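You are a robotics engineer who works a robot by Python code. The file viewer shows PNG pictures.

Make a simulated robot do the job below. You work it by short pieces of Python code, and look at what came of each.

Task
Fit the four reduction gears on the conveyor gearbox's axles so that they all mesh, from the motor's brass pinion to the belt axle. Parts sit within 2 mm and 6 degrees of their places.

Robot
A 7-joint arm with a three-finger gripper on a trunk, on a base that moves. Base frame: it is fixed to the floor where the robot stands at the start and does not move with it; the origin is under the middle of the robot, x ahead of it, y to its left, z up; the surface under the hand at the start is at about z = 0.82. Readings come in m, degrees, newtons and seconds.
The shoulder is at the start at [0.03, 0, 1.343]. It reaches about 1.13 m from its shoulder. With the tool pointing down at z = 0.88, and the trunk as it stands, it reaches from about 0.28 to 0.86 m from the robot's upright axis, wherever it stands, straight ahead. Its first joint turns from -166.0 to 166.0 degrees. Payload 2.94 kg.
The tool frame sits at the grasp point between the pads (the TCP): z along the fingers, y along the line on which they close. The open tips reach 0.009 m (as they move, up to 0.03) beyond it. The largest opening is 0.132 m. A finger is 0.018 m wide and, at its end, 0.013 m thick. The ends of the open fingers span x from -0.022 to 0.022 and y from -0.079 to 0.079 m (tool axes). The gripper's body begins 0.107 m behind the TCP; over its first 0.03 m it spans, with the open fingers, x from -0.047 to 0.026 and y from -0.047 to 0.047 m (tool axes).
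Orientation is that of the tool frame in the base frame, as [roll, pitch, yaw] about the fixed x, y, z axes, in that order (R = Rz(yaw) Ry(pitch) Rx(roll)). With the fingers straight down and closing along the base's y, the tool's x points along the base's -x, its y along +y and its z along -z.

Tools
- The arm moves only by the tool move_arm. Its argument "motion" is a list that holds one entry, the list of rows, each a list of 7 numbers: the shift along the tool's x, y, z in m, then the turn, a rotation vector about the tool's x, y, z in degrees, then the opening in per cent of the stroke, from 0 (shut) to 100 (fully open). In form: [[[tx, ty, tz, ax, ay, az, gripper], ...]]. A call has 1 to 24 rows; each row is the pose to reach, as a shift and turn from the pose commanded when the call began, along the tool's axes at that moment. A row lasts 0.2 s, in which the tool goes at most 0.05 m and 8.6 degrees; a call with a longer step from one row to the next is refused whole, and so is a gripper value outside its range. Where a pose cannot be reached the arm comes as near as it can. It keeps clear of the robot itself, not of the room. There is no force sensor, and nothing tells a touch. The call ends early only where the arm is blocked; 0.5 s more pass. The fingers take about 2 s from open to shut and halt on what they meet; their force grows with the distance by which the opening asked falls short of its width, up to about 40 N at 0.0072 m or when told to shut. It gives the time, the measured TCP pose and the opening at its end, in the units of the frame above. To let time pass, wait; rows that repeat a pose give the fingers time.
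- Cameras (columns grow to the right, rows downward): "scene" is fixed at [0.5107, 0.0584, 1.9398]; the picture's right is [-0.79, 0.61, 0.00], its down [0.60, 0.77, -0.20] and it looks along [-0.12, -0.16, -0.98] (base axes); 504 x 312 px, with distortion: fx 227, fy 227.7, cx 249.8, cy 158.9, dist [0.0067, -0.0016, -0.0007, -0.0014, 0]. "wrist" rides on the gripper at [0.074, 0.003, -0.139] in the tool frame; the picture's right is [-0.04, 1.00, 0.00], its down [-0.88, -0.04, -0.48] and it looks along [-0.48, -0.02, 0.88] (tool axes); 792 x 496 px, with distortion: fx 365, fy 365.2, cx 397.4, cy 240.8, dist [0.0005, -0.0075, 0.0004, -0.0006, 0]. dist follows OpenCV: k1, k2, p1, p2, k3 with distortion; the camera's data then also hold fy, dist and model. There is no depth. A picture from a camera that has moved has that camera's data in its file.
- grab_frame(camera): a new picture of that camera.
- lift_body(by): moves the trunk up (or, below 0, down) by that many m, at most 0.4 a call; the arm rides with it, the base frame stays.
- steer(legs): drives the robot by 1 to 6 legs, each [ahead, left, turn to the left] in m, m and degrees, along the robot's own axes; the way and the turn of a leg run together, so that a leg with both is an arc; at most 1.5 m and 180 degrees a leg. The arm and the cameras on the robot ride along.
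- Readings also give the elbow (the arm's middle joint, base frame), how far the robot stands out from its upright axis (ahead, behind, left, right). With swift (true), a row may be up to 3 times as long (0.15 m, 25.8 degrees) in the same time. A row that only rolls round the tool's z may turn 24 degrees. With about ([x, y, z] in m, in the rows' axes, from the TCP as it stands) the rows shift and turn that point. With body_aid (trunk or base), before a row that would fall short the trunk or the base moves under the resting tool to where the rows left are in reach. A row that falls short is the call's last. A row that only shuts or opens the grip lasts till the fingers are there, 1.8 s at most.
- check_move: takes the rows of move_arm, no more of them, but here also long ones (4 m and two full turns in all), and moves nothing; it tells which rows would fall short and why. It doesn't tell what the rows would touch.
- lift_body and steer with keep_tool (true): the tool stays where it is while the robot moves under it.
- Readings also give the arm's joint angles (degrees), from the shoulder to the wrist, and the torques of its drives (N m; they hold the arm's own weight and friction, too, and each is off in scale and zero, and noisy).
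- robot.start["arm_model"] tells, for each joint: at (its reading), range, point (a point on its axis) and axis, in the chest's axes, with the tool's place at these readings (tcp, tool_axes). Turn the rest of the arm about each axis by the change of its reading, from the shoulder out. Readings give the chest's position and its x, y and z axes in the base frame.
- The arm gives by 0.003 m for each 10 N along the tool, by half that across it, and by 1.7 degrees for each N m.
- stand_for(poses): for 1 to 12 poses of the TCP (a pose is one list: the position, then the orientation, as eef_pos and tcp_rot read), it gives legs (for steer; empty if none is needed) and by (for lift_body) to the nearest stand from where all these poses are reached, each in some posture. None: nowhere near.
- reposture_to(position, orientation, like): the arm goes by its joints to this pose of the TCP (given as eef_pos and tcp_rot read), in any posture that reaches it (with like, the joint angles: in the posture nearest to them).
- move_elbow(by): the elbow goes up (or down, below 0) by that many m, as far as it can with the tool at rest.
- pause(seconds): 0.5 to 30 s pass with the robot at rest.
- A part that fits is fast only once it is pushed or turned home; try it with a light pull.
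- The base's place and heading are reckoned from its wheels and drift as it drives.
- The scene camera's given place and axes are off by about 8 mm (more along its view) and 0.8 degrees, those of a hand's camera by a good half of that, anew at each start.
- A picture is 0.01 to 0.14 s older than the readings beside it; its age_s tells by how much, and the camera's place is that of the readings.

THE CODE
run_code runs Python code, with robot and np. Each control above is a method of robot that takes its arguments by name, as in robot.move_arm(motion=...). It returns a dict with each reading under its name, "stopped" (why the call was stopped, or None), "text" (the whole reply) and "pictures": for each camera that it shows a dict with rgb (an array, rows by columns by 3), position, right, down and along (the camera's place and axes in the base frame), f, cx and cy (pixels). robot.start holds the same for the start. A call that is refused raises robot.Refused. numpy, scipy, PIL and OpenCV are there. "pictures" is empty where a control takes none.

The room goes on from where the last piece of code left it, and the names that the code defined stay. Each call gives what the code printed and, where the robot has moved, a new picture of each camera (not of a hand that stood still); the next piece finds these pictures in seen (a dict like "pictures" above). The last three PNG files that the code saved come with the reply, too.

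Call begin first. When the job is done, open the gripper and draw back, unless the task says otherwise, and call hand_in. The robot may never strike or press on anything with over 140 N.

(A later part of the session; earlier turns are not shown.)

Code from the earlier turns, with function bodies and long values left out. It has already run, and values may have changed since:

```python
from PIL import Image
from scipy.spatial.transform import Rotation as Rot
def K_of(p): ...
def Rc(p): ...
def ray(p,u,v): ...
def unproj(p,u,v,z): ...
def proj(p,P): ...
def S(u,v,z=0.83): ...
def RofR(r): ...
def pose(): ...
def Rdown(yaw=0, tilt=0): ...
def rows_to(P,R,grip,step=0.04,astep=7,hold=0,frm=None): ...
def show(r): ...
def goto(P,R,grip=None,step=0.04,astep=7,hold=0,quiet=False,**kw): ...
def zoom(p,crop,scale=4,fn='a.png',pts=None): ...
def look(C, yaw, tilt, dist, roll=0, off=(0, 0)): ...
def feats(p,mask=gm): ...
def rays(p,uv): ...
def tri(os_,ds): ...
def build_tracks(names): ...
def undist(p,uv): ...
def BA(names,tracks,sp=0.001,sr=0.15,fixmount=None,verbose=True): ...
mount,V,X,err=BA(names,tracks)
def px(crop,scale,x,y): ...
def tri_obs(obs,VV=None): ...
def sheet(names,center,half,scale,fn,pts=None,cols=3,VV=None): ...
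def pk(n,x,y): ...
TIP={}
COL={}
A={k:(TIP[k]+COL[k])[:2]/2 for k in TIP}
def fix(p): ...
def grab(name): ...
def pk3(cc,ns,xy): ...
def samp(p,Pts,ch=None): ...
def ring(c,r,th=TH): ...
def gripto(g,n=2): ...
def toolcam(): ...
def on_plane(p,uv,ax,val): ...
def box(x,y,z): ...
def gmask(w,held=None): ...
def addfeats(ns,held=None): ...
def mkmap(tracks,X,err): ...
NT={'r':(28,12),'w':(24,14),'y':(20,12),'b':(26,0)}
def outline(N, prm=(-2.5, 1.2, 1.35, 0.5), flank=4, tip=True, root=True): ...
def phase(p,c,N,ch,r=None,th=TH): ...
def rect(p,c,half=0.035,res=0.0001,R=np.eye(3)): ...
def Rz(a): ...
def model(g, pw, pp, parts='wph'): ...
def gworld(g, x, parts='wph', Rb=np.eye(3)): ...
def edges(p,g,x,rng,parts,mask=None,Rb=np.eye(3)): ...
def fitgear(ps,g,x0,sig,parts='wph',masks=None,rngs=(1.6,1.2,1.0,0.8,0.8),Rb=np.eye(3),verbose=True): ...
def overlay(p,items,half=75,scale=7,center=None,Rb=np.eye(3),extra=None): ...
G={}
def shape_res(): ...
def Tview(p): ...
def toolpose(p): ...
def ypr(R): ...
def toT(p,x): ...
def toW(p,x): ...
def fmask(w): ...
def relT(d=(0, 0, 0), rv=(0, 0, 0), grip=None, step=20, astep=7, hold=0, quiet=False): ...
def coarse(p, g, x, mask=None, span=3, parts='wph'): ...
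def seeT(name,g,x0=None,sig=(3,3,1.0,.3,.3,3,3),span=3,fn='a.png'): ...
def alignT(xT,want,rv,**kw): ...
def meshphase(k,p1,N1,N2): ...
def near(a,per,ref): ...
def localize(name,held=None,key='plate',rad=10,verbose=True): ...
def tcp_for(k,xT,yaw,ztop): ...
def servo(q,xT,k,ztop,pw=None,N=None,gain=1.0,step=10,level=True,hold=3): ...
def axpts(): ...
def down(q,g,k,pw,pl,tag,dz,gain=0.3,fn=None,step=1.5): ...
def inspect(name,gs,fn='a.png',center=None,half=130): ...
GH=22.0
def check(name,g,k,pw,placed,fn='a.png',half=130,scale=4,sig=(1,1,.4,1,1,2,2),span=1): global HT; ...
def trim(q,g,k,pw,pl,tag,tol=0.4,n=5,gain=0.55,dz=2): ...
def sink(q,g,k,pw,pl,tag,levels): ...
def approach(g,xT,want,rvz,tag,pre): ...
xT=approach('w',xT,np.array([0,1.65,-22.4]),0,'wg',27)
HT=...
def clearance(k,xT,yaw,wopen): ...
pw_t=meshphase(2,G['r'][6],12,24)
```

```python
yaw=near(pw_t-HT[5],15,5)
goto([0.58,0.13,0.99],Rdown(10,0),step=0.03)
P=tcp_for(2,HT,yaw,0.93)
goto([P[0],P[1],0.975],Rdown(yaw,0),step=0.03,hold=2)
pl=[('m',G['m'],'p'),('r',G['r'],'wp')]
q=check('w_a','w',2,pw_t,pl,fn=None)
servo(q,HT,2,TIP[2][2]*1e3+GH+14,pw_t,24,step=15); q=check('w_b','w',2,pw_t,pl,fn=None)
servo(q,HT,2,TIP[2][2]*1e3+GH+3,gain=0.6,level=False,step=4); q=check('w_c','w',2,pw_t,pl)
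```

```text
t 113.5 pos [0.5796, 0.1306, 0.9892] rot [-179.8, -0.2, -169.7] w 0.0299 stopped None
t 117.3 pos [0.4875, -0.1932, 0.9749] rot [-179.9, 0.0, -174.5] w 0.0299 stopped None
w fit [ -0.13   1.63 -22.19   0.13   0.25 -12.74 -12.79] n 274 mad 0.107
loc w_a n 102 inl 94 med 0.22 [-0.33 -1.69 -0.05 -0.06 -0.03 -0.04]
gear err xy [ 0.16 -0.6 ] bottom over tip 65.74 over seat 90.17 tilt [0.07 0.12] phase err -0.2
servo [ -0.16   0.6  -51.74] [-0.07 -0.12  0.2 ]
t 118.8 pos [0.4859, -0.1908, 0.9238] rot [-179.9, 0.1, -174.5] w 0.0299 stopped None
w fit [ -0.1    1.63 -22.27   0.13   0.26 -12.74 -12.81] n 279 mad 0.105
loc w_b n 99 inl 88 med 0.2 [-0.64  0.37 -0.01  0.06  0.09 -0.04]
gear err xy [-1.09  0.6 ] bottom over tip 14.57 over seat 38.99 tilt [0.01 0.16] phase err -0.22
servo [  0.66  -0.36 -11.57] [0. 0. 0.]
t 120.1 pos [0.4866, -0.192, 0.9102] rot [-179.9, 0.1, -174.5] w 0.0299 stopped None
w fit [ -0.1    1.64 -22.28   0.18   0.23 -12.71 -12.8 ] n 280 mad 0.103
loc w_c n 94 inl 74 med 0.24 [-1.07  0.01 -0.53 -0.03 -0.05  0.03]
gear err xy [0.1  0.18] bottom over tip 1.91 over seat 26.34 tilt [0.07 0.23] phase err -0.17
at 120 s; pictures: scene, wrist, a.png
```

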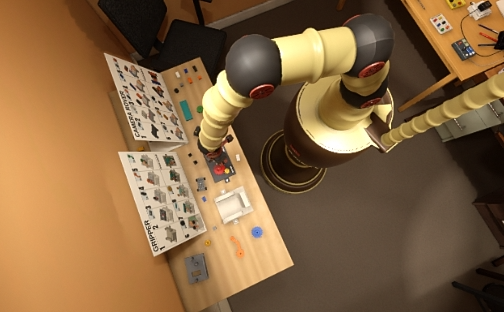

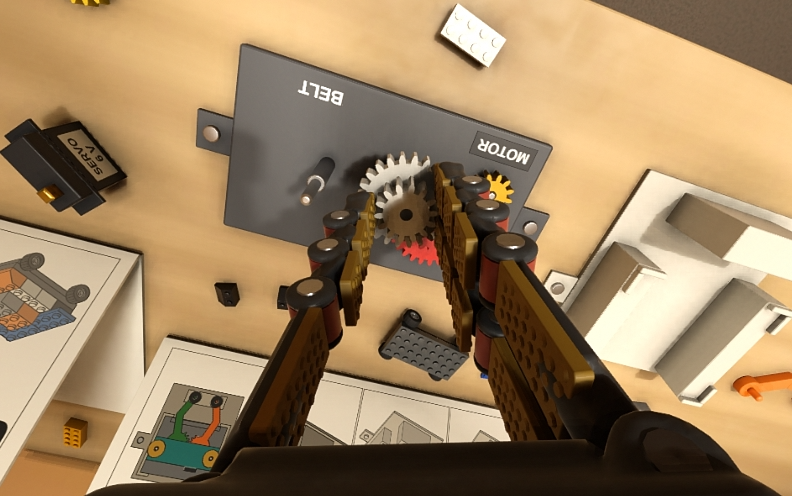

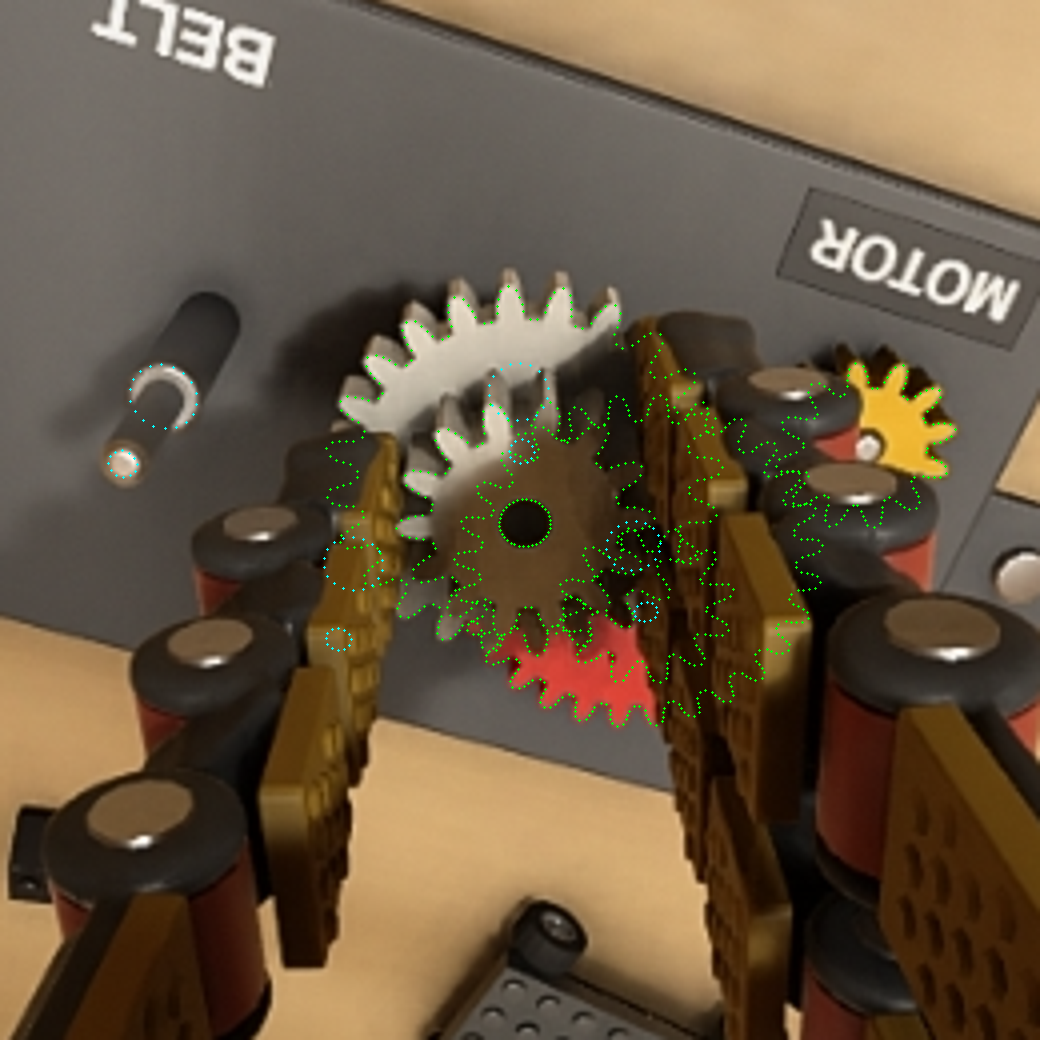

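```python
q=sink(q,'w',2,pw_t,pl,'w_f',[21,13,8.5,4,0.8])
```

```text
servo [-0.03 -0.05 -5.34] [0. 0. 0.]
t 121.4 pos [0.488, -0.1928, 0.9064] rot [-180.0, 0.0, -174.5] w 0.0299 stopped None
w fit [ -0.1    1.64 -22.28   0.02   0.15 -12.79 -12.82] n 274 mad 0.111
loc w_f0 n 88 inl 73 med 0.28 [-1.15 -0.15  0.72  0.08  0.02 -0.02]
gear err xy [ 0.38 -0.13] bottom over tip -3.29 over seat 21.13 tilt [-0.06  0.26] phase err -0.27
  lag 0.13 slip [ 0.    0.01 -0.01 -0.16 -0.08 -0.08 -0.02] tq [-1.75, -40.16, -18.35, -3.22, -0.18, -0.78, -0.11]
servo [-0.11  0.04 -8.13] [0. 0. 0.]
t 123.1 pos [0.487, -0.1918, 0.8973] rot [-180.0, 0.0, -174.5] w 0.0299 stopped None
w fit [ -0.11   1.63 -22.27   0.09   0.19 -12.78 -12.83] n 276 mad 0.109
loc w_f1 n 88 inl 71 med 0.27 [-0.56 -0.78  0.18  0.03 -0.02  0.04]
gear err xy [ 0.29 -0.19] bottom over tip -11.16 over seat 13.26 tilt [0.06 0.26] phase err -0.22
  lag 0.26 slip [-0.01 -0.01  0.02  0.07  0.04  0.02 -0.01] tq [-1.7, -40.17, -18.24, -3.2, -0.15, -1.2, -0.08]
servo [-0.09  0.06 -4.76] [0. 0. 0.]
t 124.4 pos [0.4865, -0.1915, 0.8933] rot [-180.0, 0.0, -174.5] w 0.0299 stopped None
w fit [ -0.13   1.64 -22.22   0.07   0.1  -12.77 -12.76] n 277 mad 0.11
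loc w_f2 n 97 inl 75 med 0.33 [-1.18 -0.58  0.04  0.01 -0.    0.06]
gear err xy [ 0.28 -0.18] bottom over tip -16.09 over seat 8.34 tilt [0.03 0.19] phase err -0.23
  lag -0.16 slip [-0.02  0.    0.04 -0.02 -0.09  0.01  0.07] tq [-1.85, -41.58, -17.66, -2.96, -0.1, -0.97, -0.11]
servo [-0.09  0.05 -4.34] [0. 0. 0.]
t 125.5 pos [0.4872, -0.1924, 0.8884] rot [-179.9, 0.1, -174.5] w 0.0299 stopped None
w fit [ -0.12   1.63 -22.22   0.09   0.08 -12.77 -12.79] n 277 mad 0.11
loc w_f3 n 97 inl 77 med 0.26 [-0.55 -0.37  0.74  0.04 -0.01  0.05]
gear err xy [-0.17  0.16] bottom over tip -20.19 over seat 4.24 tilt [-0.01  0.03] phase err -0.24
  lag 0.24 slip [ 0.   -0.01  0.01  0.02 -0.02 -0.01 -0.04] tq [-1.74, -39.47, -17.29, -2.62, -0.12, -0.23, -0.11]
servo [ 0.05 -0.05 -3.44] [0. 0. 0.]
t 126.6 pos [0.4874, -0.1923, 0.8864] rot [-179.9, 0.1, -174.5] w 0.0299 stopped None
w fit [ -0.16   1.64 -22.23  -0.03  -0.06 -12.81 -12.75] n 265 mad 0.169
loc w_f4 n 85 inl 77 med 0.3 [-0.79 -1.03 -0.69  0.13  0.08 -0.  ]
gear err xy [ 0.01 -0.04] bottom over tip -23.4 over seat 1.03 tilt [-0.06 -0.07] phase err -0.28
  lag 0.23 slip [-0.03  0.01 -0.02 -0.12 -0.14 -0.04  0.04] tq [-1.43, -40.08, -17.45, -2.54, -0.2, -0.41, -0.06]
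at 127 s; pictures: scene, wrist, a.png
```

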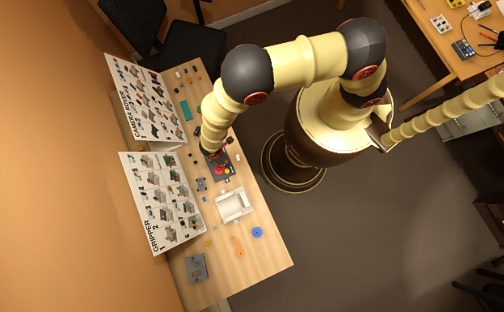

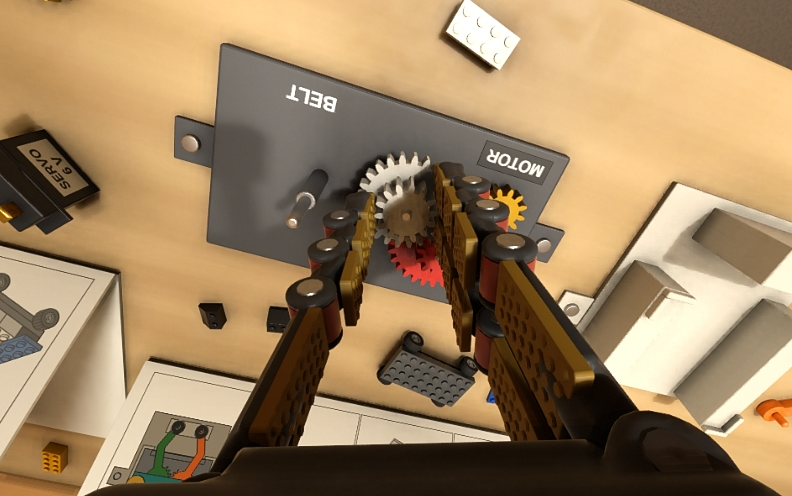

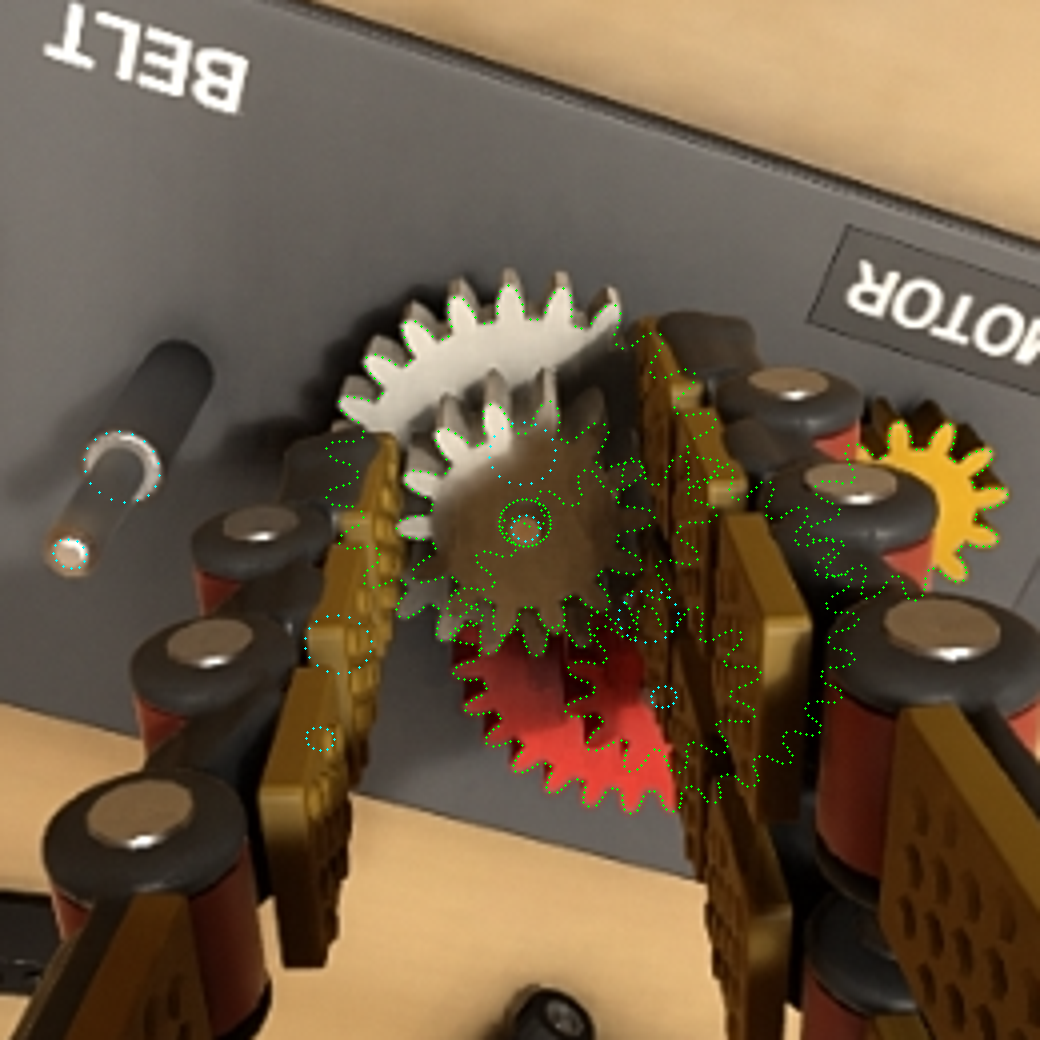

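```python
q,lag=down(q,'w',2,pw_t,pl,'w_g',1.6,gain=0)
G['w']=toW(q,HT)
show(gripto(27.5,3))
relT((0,0,25),step=7); relT((0,0,35),step=20)
P,R=look([0.50,-0.185,0.855],-13,15,0.235); goto(P,R,grip=80,hold=2)
q=inspect('i2',['w','r','m']); print('seat z',COL[2][2]*1e3+GH,A[2]*1e3)
```

```text
servo [-0.   0.  -1.6] [0. 0. 0.]
t 127.5 pos [0.4887, -0.1923, 0.8862] rot [-179.9, 0.0, -174.5] w 0.0299 stopped None
w fit [ -0.14   1.64 -22.22  -0.04  -0.03 -12.81 -12.79] n 263 mad 0.125
loc w_g n 87 inl 71 med 0.34 [-1.61 -0.3  -0.01  0.01  0.04 -0.03]
gear err xy [ 0.16 -0.12] bottom over tip -24.1 over seat 0.33 tilt [-0.11 -0.06] phase err -0.28
  lag 0.9 slip [ 0.01 -0.    0.01 -0.01  0.03  0.01 -0.05] tq [-2.03, -38.31, -16.84, -3.01, -0.32, -0.52, -0.03]
t 128.9 pos [0.4871, -0.1922, 0.8836] rot [-180.0, 0.0, -174.5] w 0.0359 stopped None
t 130.2 pos [0.4882, -0.1914, 0.9086] rot [-180.0, 0.0, -174.5] w 0.0359 stopped None
t 131.1 pos [0.4863, -0.1911, 0.9441] rot [-179.9, 0.0, -174.5] w 0.0359 stopped None
t 132.6 pos [0.4812, -0.1786, 0.9292] rot [179.9, -14.6, 167.3] w 0.1055 stopped None
loc i2 n 86 inl 78 med 0.19 [-1.42 -0.34  1.1  -0.03 -0.02  0.02]
w fit [ 486.85 -189.8   864.04   -0.06    0.07   -7.26   -7.23] n 418 mad 0.102
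r fit [ 516.07 -168.78  852.41   -0.21    0.09   11.85   16.19] n 366 mad 0.108
m fit [ 492.63 -136.28  840.86    0.19    0.36    0.    -14.23] n 130 mad 0.11
seat z 862.7902858780685 [ 486.773 -189.831]
at 133 s; pictures: scene, wrist, a.png
```

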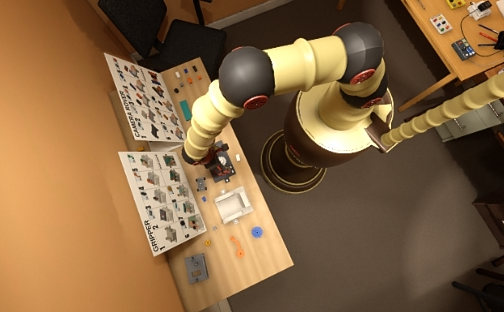

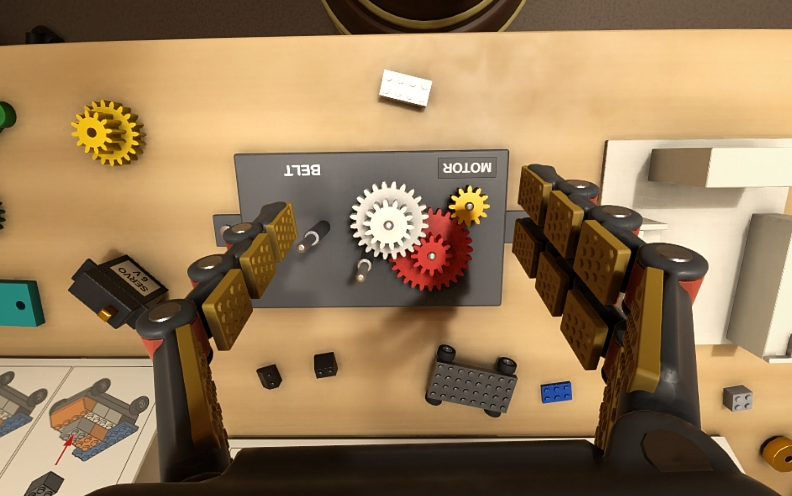

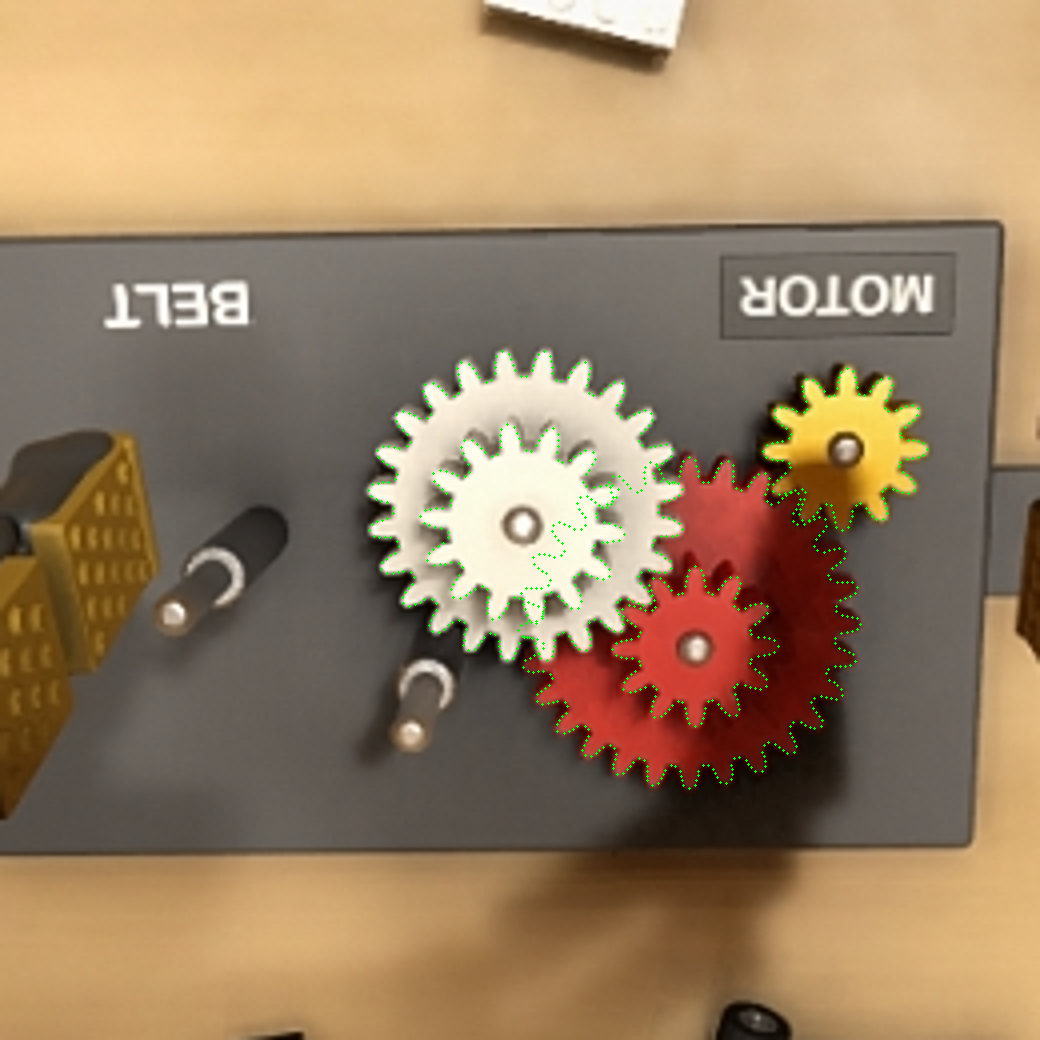

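```python
yaw=G['y'][6]
goto([0.46,-0.22,0.97],Rdown(yaw,0),grip=32)
goto([G['y'][0]/1e3,G['y'][1]/1e3,0.96],Rdown(yaw,0))
goto([G['y'][0]/1e3,G['y'][1]/1e3,0.8408+0.0225+0.02],Rdown(yaw,0),step=0.025,hold=3)
xT=seeT('yh','y'); print(ypr(toolpose(V['yh'])[1]))
```

```text
t 133.9 pos [0.46, -0.2207, 0.9694] rot [179.8, -0.4, 169.4] w 0.0424 stopped None
t 135.4 pos [0.3828, -0.3643, 0.9611] rot [179.8, 0.3, 169.7] w 0.0431 stopped None
t 136.9 pos [0.3818, -0.3612, 0.8826] rot [-179.9, 0.1, 169.3] w 0.0431 stopped None
pred [ -0.65  -1.91 -43.12  -0.04   0.27  12.3    0.2 ]
y fit [  0.07  -1.2  -42.91  -0.04   0.34  12.33   0.34] n 340 mad 0.102
[ -0.017  -0.079 -10.639]
at 137 s; pictures: scene, wrist, a.png
```

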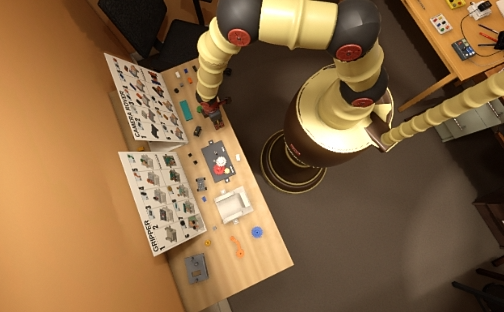

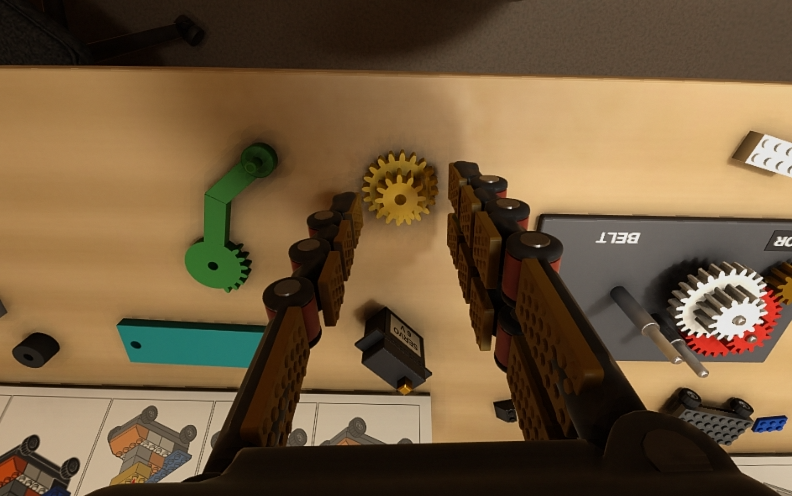

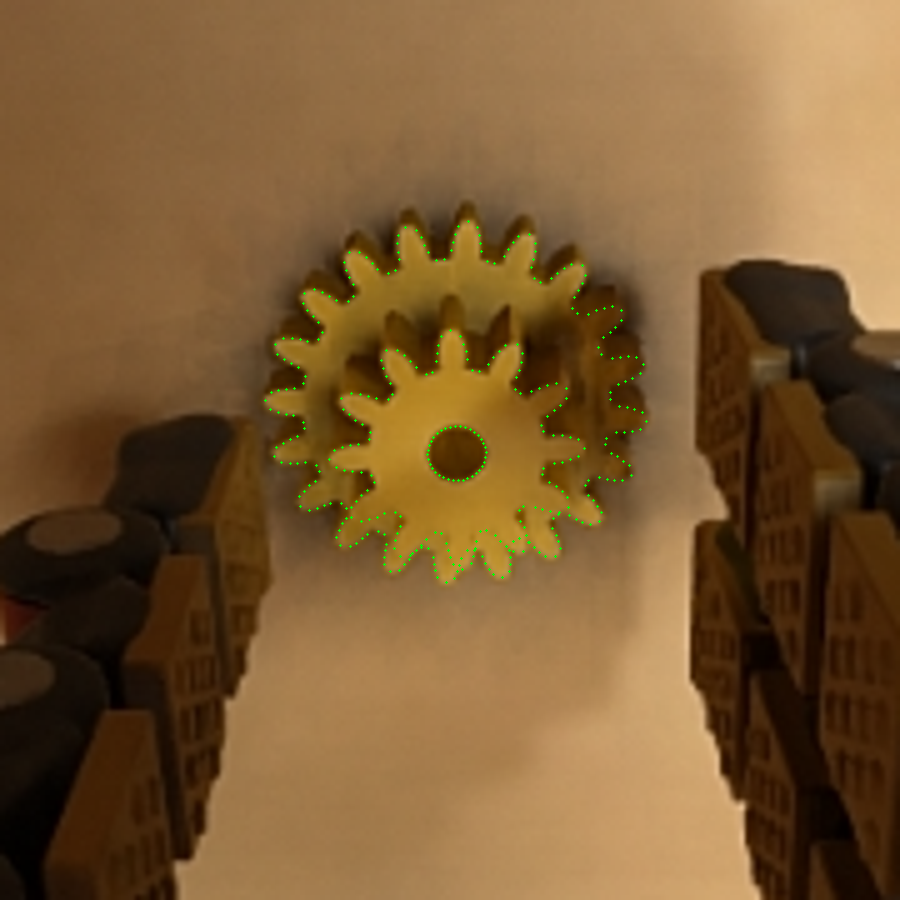

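```python
want=np.array([0,1.8,-22.4])
xT=approach('y',xT,want,0,'yg',24)
if np.abs(xT[:3]-want).max()<1.2:
    show(gripto(24,2)); show(gripto(15,4))
    HT=seeT('yg_c','y',xT,sig=(3,3,.6,1,1,3,3),span=1.5)
    pw_t=meshphase(3,G['w'][6],14,20)
    for ref in range(-54,55,18):
        yaw=near(pw_t-HT[5],18,ref); print(round(yaw,2),clearance(3,HT,yaw,33))
```

```text
t 138.2 pos [0.3818, -0.365, 0.8618] rot [-179.9, 0.1, 169.3] w 0.0431 stopped None
y fit [ -0.05   1.67 -22.23   0.01   0.28  12.3    0.25] n 325 mad 0.112
t 139.2 pos [0.382, -0.3653, 0.862] rot [-179.5, -0.2, 169.3] w 0.0315 stopped None
t 140.8 pos [0.3817, -0.3654, 0.8622] rot [-179.8, -0.2, 169.3] w 0.0258 stopped None
y fit [ -0.52   1.76 -22.41   0.15   0.02  12.1    0.09] n 207 mad 0.106
-54.95 {2: np.float64(18.3), 4: np.float64(-3.0)}
-36.95 {2: np.float64(10.6), 4: np.float64(-3.0)}
-18.95 {2: np.float64(5.4), 4: np.float64(6.2)}
-0.95 {2: np.float64(-0.6), 4: np.float64(15.5)}
17.05 {2: np.float64(-2.4), 4: np.float64(21.9)}
35.05 {2: np.float64(1.3), 4: np.float64(18.9)}
53.05 {2: np.float64(1.6), 4: np.float64(12.2)}
at 141 s; pictures: scene, wrist, a.png
```

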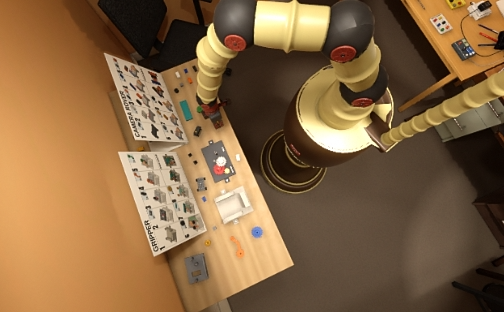

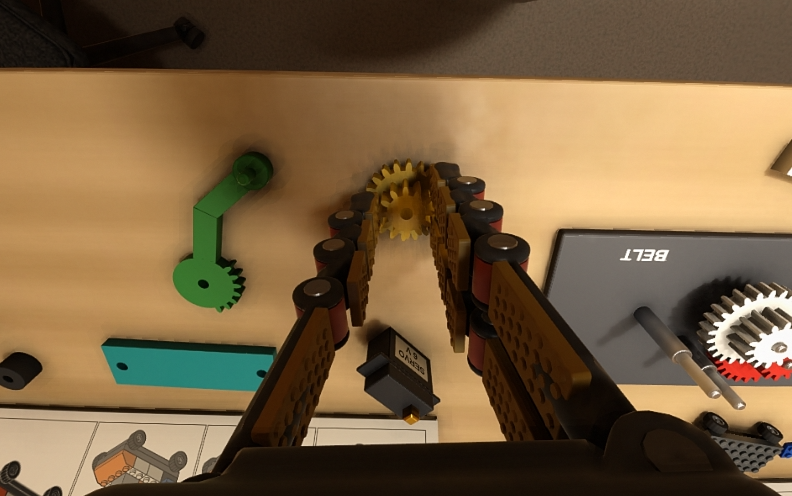

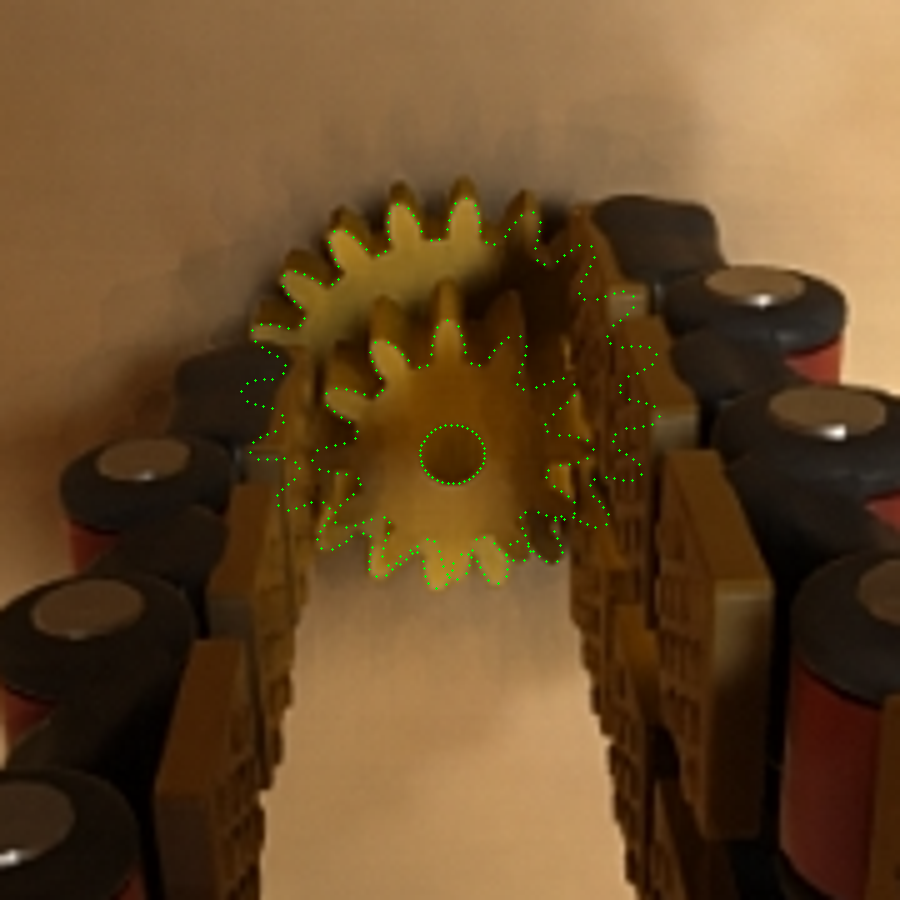

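```python
relT((0,0,30),step=10); relT((0,0,85),step=30)
yaw=near(pw_t-HT[5],18,-19)
P=tcp_for(3,HT,yaw,0.93)
goto([P[0],P[1],0.98],Rdown(yaw,0),step=0.03,hold=2)
pl=[('w',G['w'],'wp')]
q=check('y_a','y',3,pw_t,pl,fn=None)
servo(q,HT,3,TIP[3][2]*1e3+GH+14,pw_t,20,step=15); q=check('y_b','y',3,pw_t,pl,fn=None)
servo(q,HT,3,TIP[3][2]*1e3+GH+3,gain=0.6,level=False,step=4); q=check('y_c','y',3,pw_t,pl)
```

```text
t 141.8 pos [0.3828, -0.3638, 0.893] rot [-179.5, -0.3, 169.3] w 0.0258 stopped None
t 142.9 pos [0.3821, -0.362, 0.9764] rot [-179.5, -0.3, 169.3] w 0.0258 stopped None
t 144.9 pos [0.5116, -0.2162, 0.9821] rot [180.0, 0.0, 161.2] w 0.0258 stopped None
y fit [ -0.48   1.75 -22.5    0.14  -0.04  12.08   0.11] n 220 mad 0.105
loc y_a n 95 inl 86 med 0.22 [-0.14 -0.28  0.27 -0.18  0.05  0.02]
gear err xy [ 0.13 -0.89] bottom over tip 62.36 over seat 86.43 tilt [ 0.16 -0.19] phase err 0.17
servo [ -0.13   0.89 -48.36] [-0.16  0.19 -0.17]
t 146.4 pos [0.5114, -0.214, 0.9357] rot [-179.9, 0.0, 161.2] w 0.0258 stopped None
y fit [ -0.45   1.75 -22.56   0.21  -0.03  12.09   0.1 ] n 222 mad 0.114
loc y_b n 81 inl 74 med 0.2 [-0.59 -0.08 -0.43 -0.01 -0.06  0.08]
gear err xy [0.04 0.6 ] bottom over tip 14.13 over seat 38.2 tilt [ 0.12 -0.18] phase err 0.19
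servo [ -0.03  -0.36 -11.13] [0. 0. 0.]
t 147.7 pos [0.5122, -0.2153, 0.9222] rot [-179.9, -0.1, 161.2] w 0.0258 stopped None
y fit [ -0.43   1.74 -22.6    0.21  -0.09  12.08   0.11] n 219 mad 0.104
loc y_c n 92 inl 78 med 0.26 [-0.7  -0.67 -1.23 -0.09 -0.01 -0.1 ]
gear err xy [0.21 0.04] bottom over tip 2.15 over seat 26.22 tilt [ 0.16 -0.22] phase err 0.16
at 148 s; pictures: scene, wrist, a.png
```

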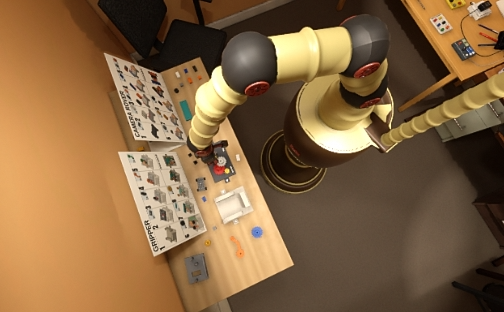

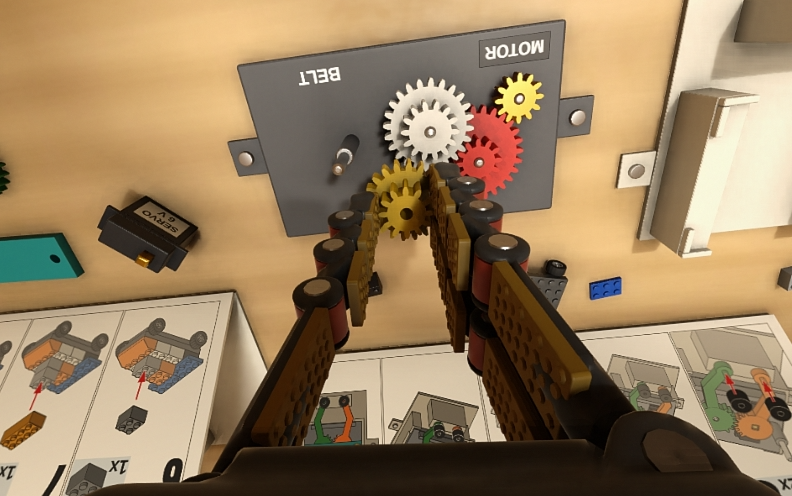

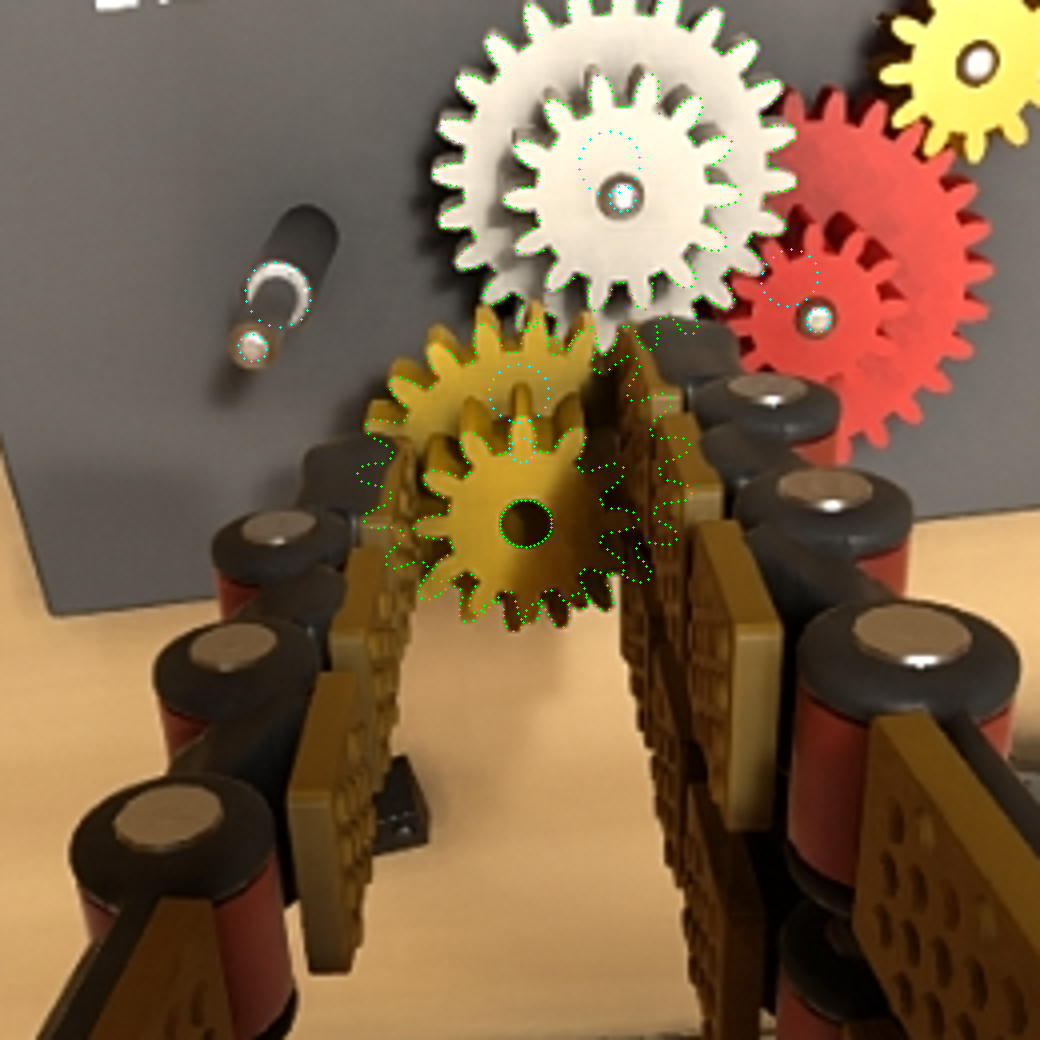

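```python
q=sink(q,'y',3,pw_t,pl,'y_f',[21,13,8.5,4,0.8])
```

```text
servo [-0.06 -0.01 -5.22] [0. 0. 0.]
t 149.0 pos [0.5122, -0.2168, 0.9181] rot [-179.9, -0.1, 161.2] w 0.0258 stopped None
y fit [ -0.42   1.74 -22.64   0.18  -0.06  12.08   0.14] n 220 mad 0.116
loc y_f0 n 93 inl 77 med 0.24 [-0.48  0.07 -1.06 -0.01 -0.03 -0.03]
gear err xy [ 0.16 -0.3 ] bottom over tip -2.96 over seat 21.12 tilt [ 0.14 -0.16] phase err 0.18
  lag 0.12 slip [ 0.01  0.   -0.04 -0.02  0.03  0.01  0.04] tq [-1.48, -41.69, -18.32, -3.77, -0.18, -0.36, -0.13]
servo [-0.05  0.09 -8.12] [0. 0. 0.]
t 150.7 pos [0.5126, -0.2158, 0.9088] rot [-179.9, -0.1, 161.2] w 0.0258 stopped None
y fit [ -0.42   1.74 -22.66   0.18  -0.06  12.09   0.12] n 218 mad 0.106
loc y_f1 n 90 inl 76 med 0.25 [-0.98  0.14 -0.5  -0.08 -0.03  0.02]
gear err xy [-0.07 -0.34] bottom over tip -10.99 over seat 13.08 tilt [ 0.14 -0.18] phase err 0.19
  lag 0.08 slip [ 0.01 -0.01 -0.02 -0.    0.    0.01 -0.02] tq [-1.25, -40.56, -18.59, -3.44, -0.22, -0.47, -0.04]
servo [ 0.02  0.1  -4.58] [0. 0. 0.]
t 152.0 pos [0.5118, -0.2152, 0.9062] rot [-179.9, -0.1, 161.2] w 0.0258 stopped None
y fit [ -0.42   1.75 -22.62   0.22  -0.08  12.1    0.17] n 218 mad 0.108
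loc y_f2 n 81 inl 66 med 0.34 [ 0.17  0.1  -1.57 -0.02  0.08  0.07]
gear err xy [ 0.16 -0.21] bottom over tip -14.72 over seat 9.35 tilt [ 0.17 -0.21] phase err 0.19
  lag 0.85 slip [-0.01  0.01  0.03  0.04 -0.02  0.01  0.05] tq [-1.64, -42.91, -18.52, -3.98, -0.19, -0.78, -0.1]
servo [-0.05  0.06 -5.35] [0. 0. 0.]
t 153.3 pos [0.5115, -0.2154, 0.8994] rot [-179.9, 0.0, 161.2] w 0.0258 stopped None
y fit [ -0.44   1.76 -22.6    0.16  -0.15  12.07   0.21] n 219 mad 0.105
loc y_f3 n 86 inl 71 med 0.36 [ 0.07  0.36 -0.81 -0.04 -0.04  0.05]
gear err xy [-0.22  0.02] bottom over tip -20.62 over seat 3.46 tilt [ 0.06 -0.26] phase err 0.17
  lag -0.54 slip [-0.02  0.01  0.03 -0.06 -0.07 -0.03  0.04] tq [-1.82, -42.15, -17.89, -3.42, -0.22, -0.37, -0.07]
servo [ 0.06 -0.01 -2.66] [0. 0. 0.]
t 154.2 pos [0.5121, -0.2162, 0.8977] rot [-179.9, -0.1, 161.2] w 0.0258 stopped None
y fit [ -0.46   1.75 -22.59   0.2   -0.21  12.09   0.18] n 207 mad 0.106
loc y_f4 n 85 inl 69 med 0.36 [-0.59 -1.09 -0.13  0.   -0.03  0.01]
gear err xy [-0.08 -0.3 ] bottom over tip -23.59 over seat 0.49 tilt [ 0.13 -0.3 ] phase err 0.18
  lag -0.31 slip [-0.01 -0.01  0.01  0.04 -0.06  0.01 -0.03] tq [-1.83, -42.48, -17.95, -3.86, -0.22, -0.59, -0.04]
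at 154 s; pictures: scene, wrist, a.png
```

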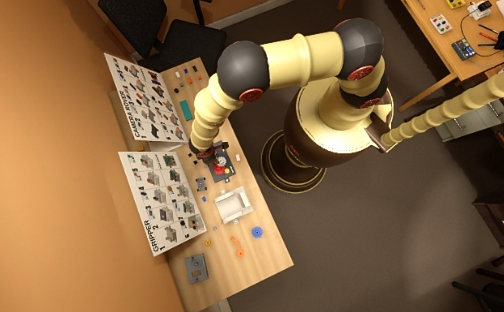

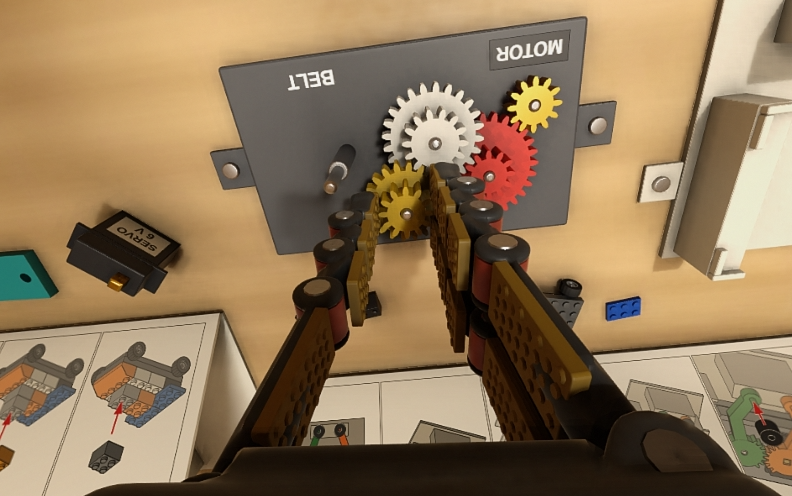

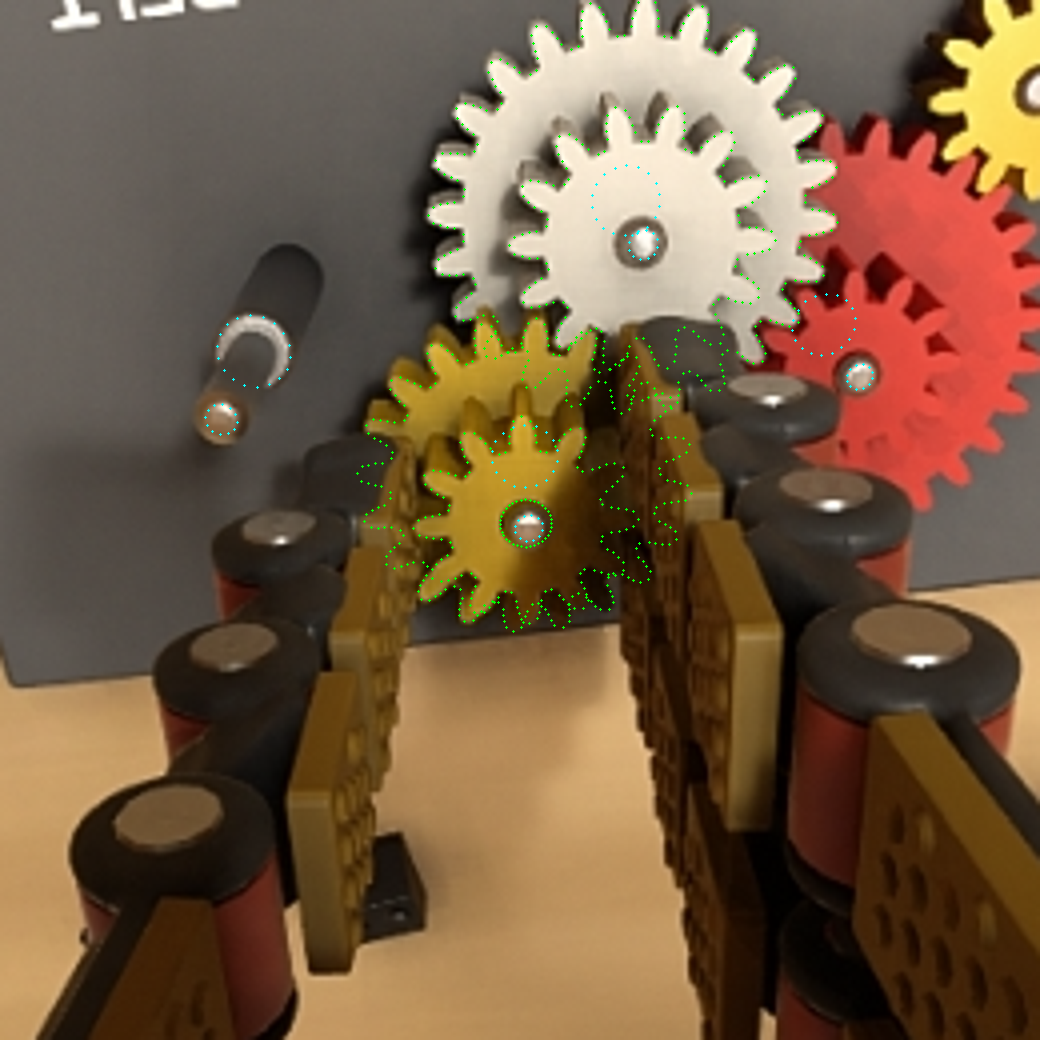

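```python
q,lag=down(q,'y',3,pw_t,pl,'y_g',1.3,gain=0)
G['y']=toW(q,HT)
show(gripto(24.5,3))
relT((0,0,25),step=7); relT((0,0,30),step=20)
P,R=look([0.50,-0.20,0.865],-13,15,0.235); goto(P,R,grip=80,hold=2)
q=inspect('i3',['y','w','r','m']); print('seat z',COL[3][2]*1e3+GH,A[3]*1e3)
```

```text
servo [ 0.   0.  -1.3] [0. 0. 0.]
t 154.9 pos [0.5116, -0.2166, 0.8957] rot [-179.9, -0.1, 161.2] w 0.0258 stopped None
y fit [ -0.46   1.76 -22.6    0.14  -0.13  12.13   0.24] n 209 mad 0.106
loc y_g n 88 inl 68 med 0.33 [-0.58 -0.34 -0.62 -0.12 -0.04 -0.01]
gear err xy [-0.22 -0.  ] bottom over tip -24.3 over seat -0.22 tilt [ 0.04 -0.27] phase err 0.2
  lag 0.59 slip [-0.01  0.01 -0.01 -0.07  0.07  0.04  0.06] tq [-1.01, -40.27, -17.37, -3.51, -0.18, -0.54, -0.11]
t 156.1 pos [0.5115, -0.2163, 0.8955] rot [179.9, -0.1, 161.2] w 0.032 stopped None
t 157.4 pos [0.5119, -0.2162, 0.9193] rot [179.9, 0.0, 161.2] w 0.032 stopped None
t 158.3 pos [0.5125, -0.2157, 0.9521] rot [179.9, 0.0, 161.2] w 0.032 stopped None
t 159.5 pos [0.4798, -0.1926, 0.9389] rot [179.8, -15.0, 167.1] w 0.105 stopped None
loc i3 n 90 inl 86 med 0.17 [-0.98  0.31  0.59  0.    0.06  0.06]
y fit [ 511.19 -213.55  874.19   -0.03    0.16   -6.64  -18.64] n 327 mad 0.106
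w fit [ 486.91 -189.9   864.23   -0.06    0.18   -7.31   -7.25] n 385 mad 0.109
r fit [ 516.19 -168.87  852.33   -0.07    0.06   11.84   16.12] n 345 mad 0.109
m fit [ 492.66 -136.32  840.94    0.14    0.38    0.    -14.1 ] n 118 mad 0.118
seat z 874.0599088922073 [ 511.284 -213.555]
at 160 s; pictures: scene, wrist, a.png
```

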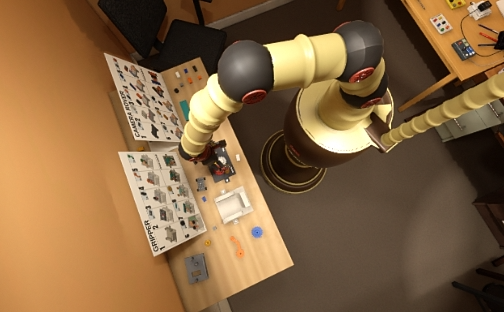

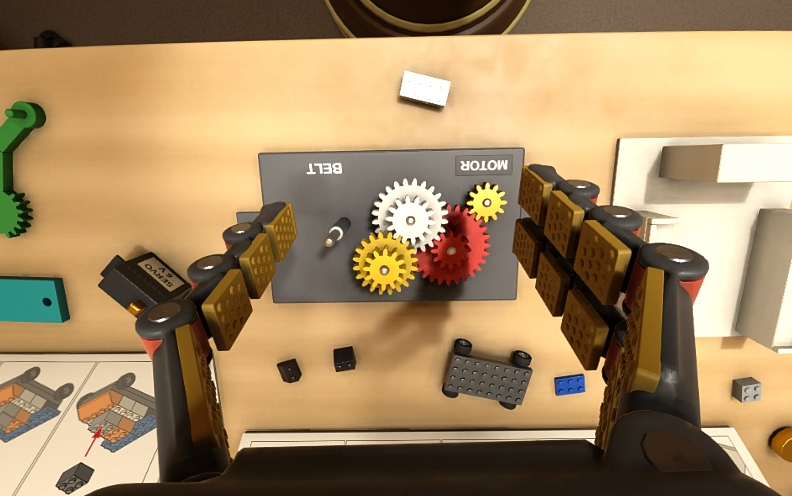

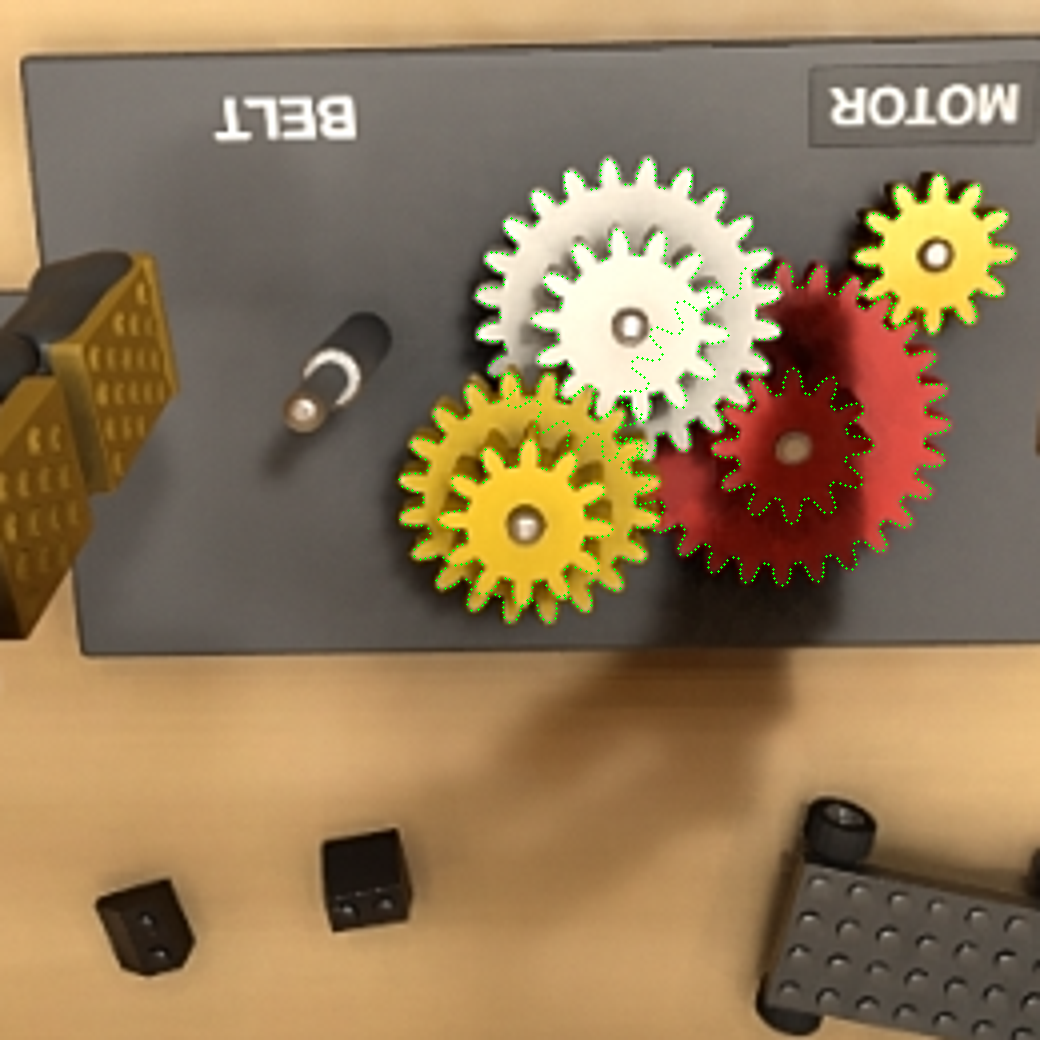

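```python
yaw=5
goto([0.48,-0.17,1.0],Rdown(0,0),grip=30)
goto([G['b'][0]/1e3,G['b'][1]/1e3,0.99],Rdown(yaw,0))
goto([G['b'][0]/1e3,G['b'][1]/1e3,0.8408+0.0225+0.02],Rdown(yaw,0),step=0.025,hold=3)
xT=seeT('bh','b'); print(ypr(toolpose(V['bh'])[1]))
```

```text
t 160.9 pos [0.4798, -0.1703, 0.9993] rot [-179.5, -0.1, 179.8] w 0.0395 stopped None
t 163.8 pos [0.5575, 0.1856, 0.9908] rot [-180.0, 0.2, -175.0] w 0.0395 stopped None
t 165.5 pos [0.5589, 0.1809, 0.8847] rot [-180.0, 0.2, -175.1] w 0.0395 stopped None
pred [ -1.74   0.84 -44.49   0.37   0.06  -1.43 -13.4 ]
b fit [ -1.42   1.04 -44.09   0.15   0.1   -1.51 -13.4 ] n 285 mad 0.105
[-0.013 -0.111  5.013]
at 166 s; pictures: scene, wrist, a.png
```

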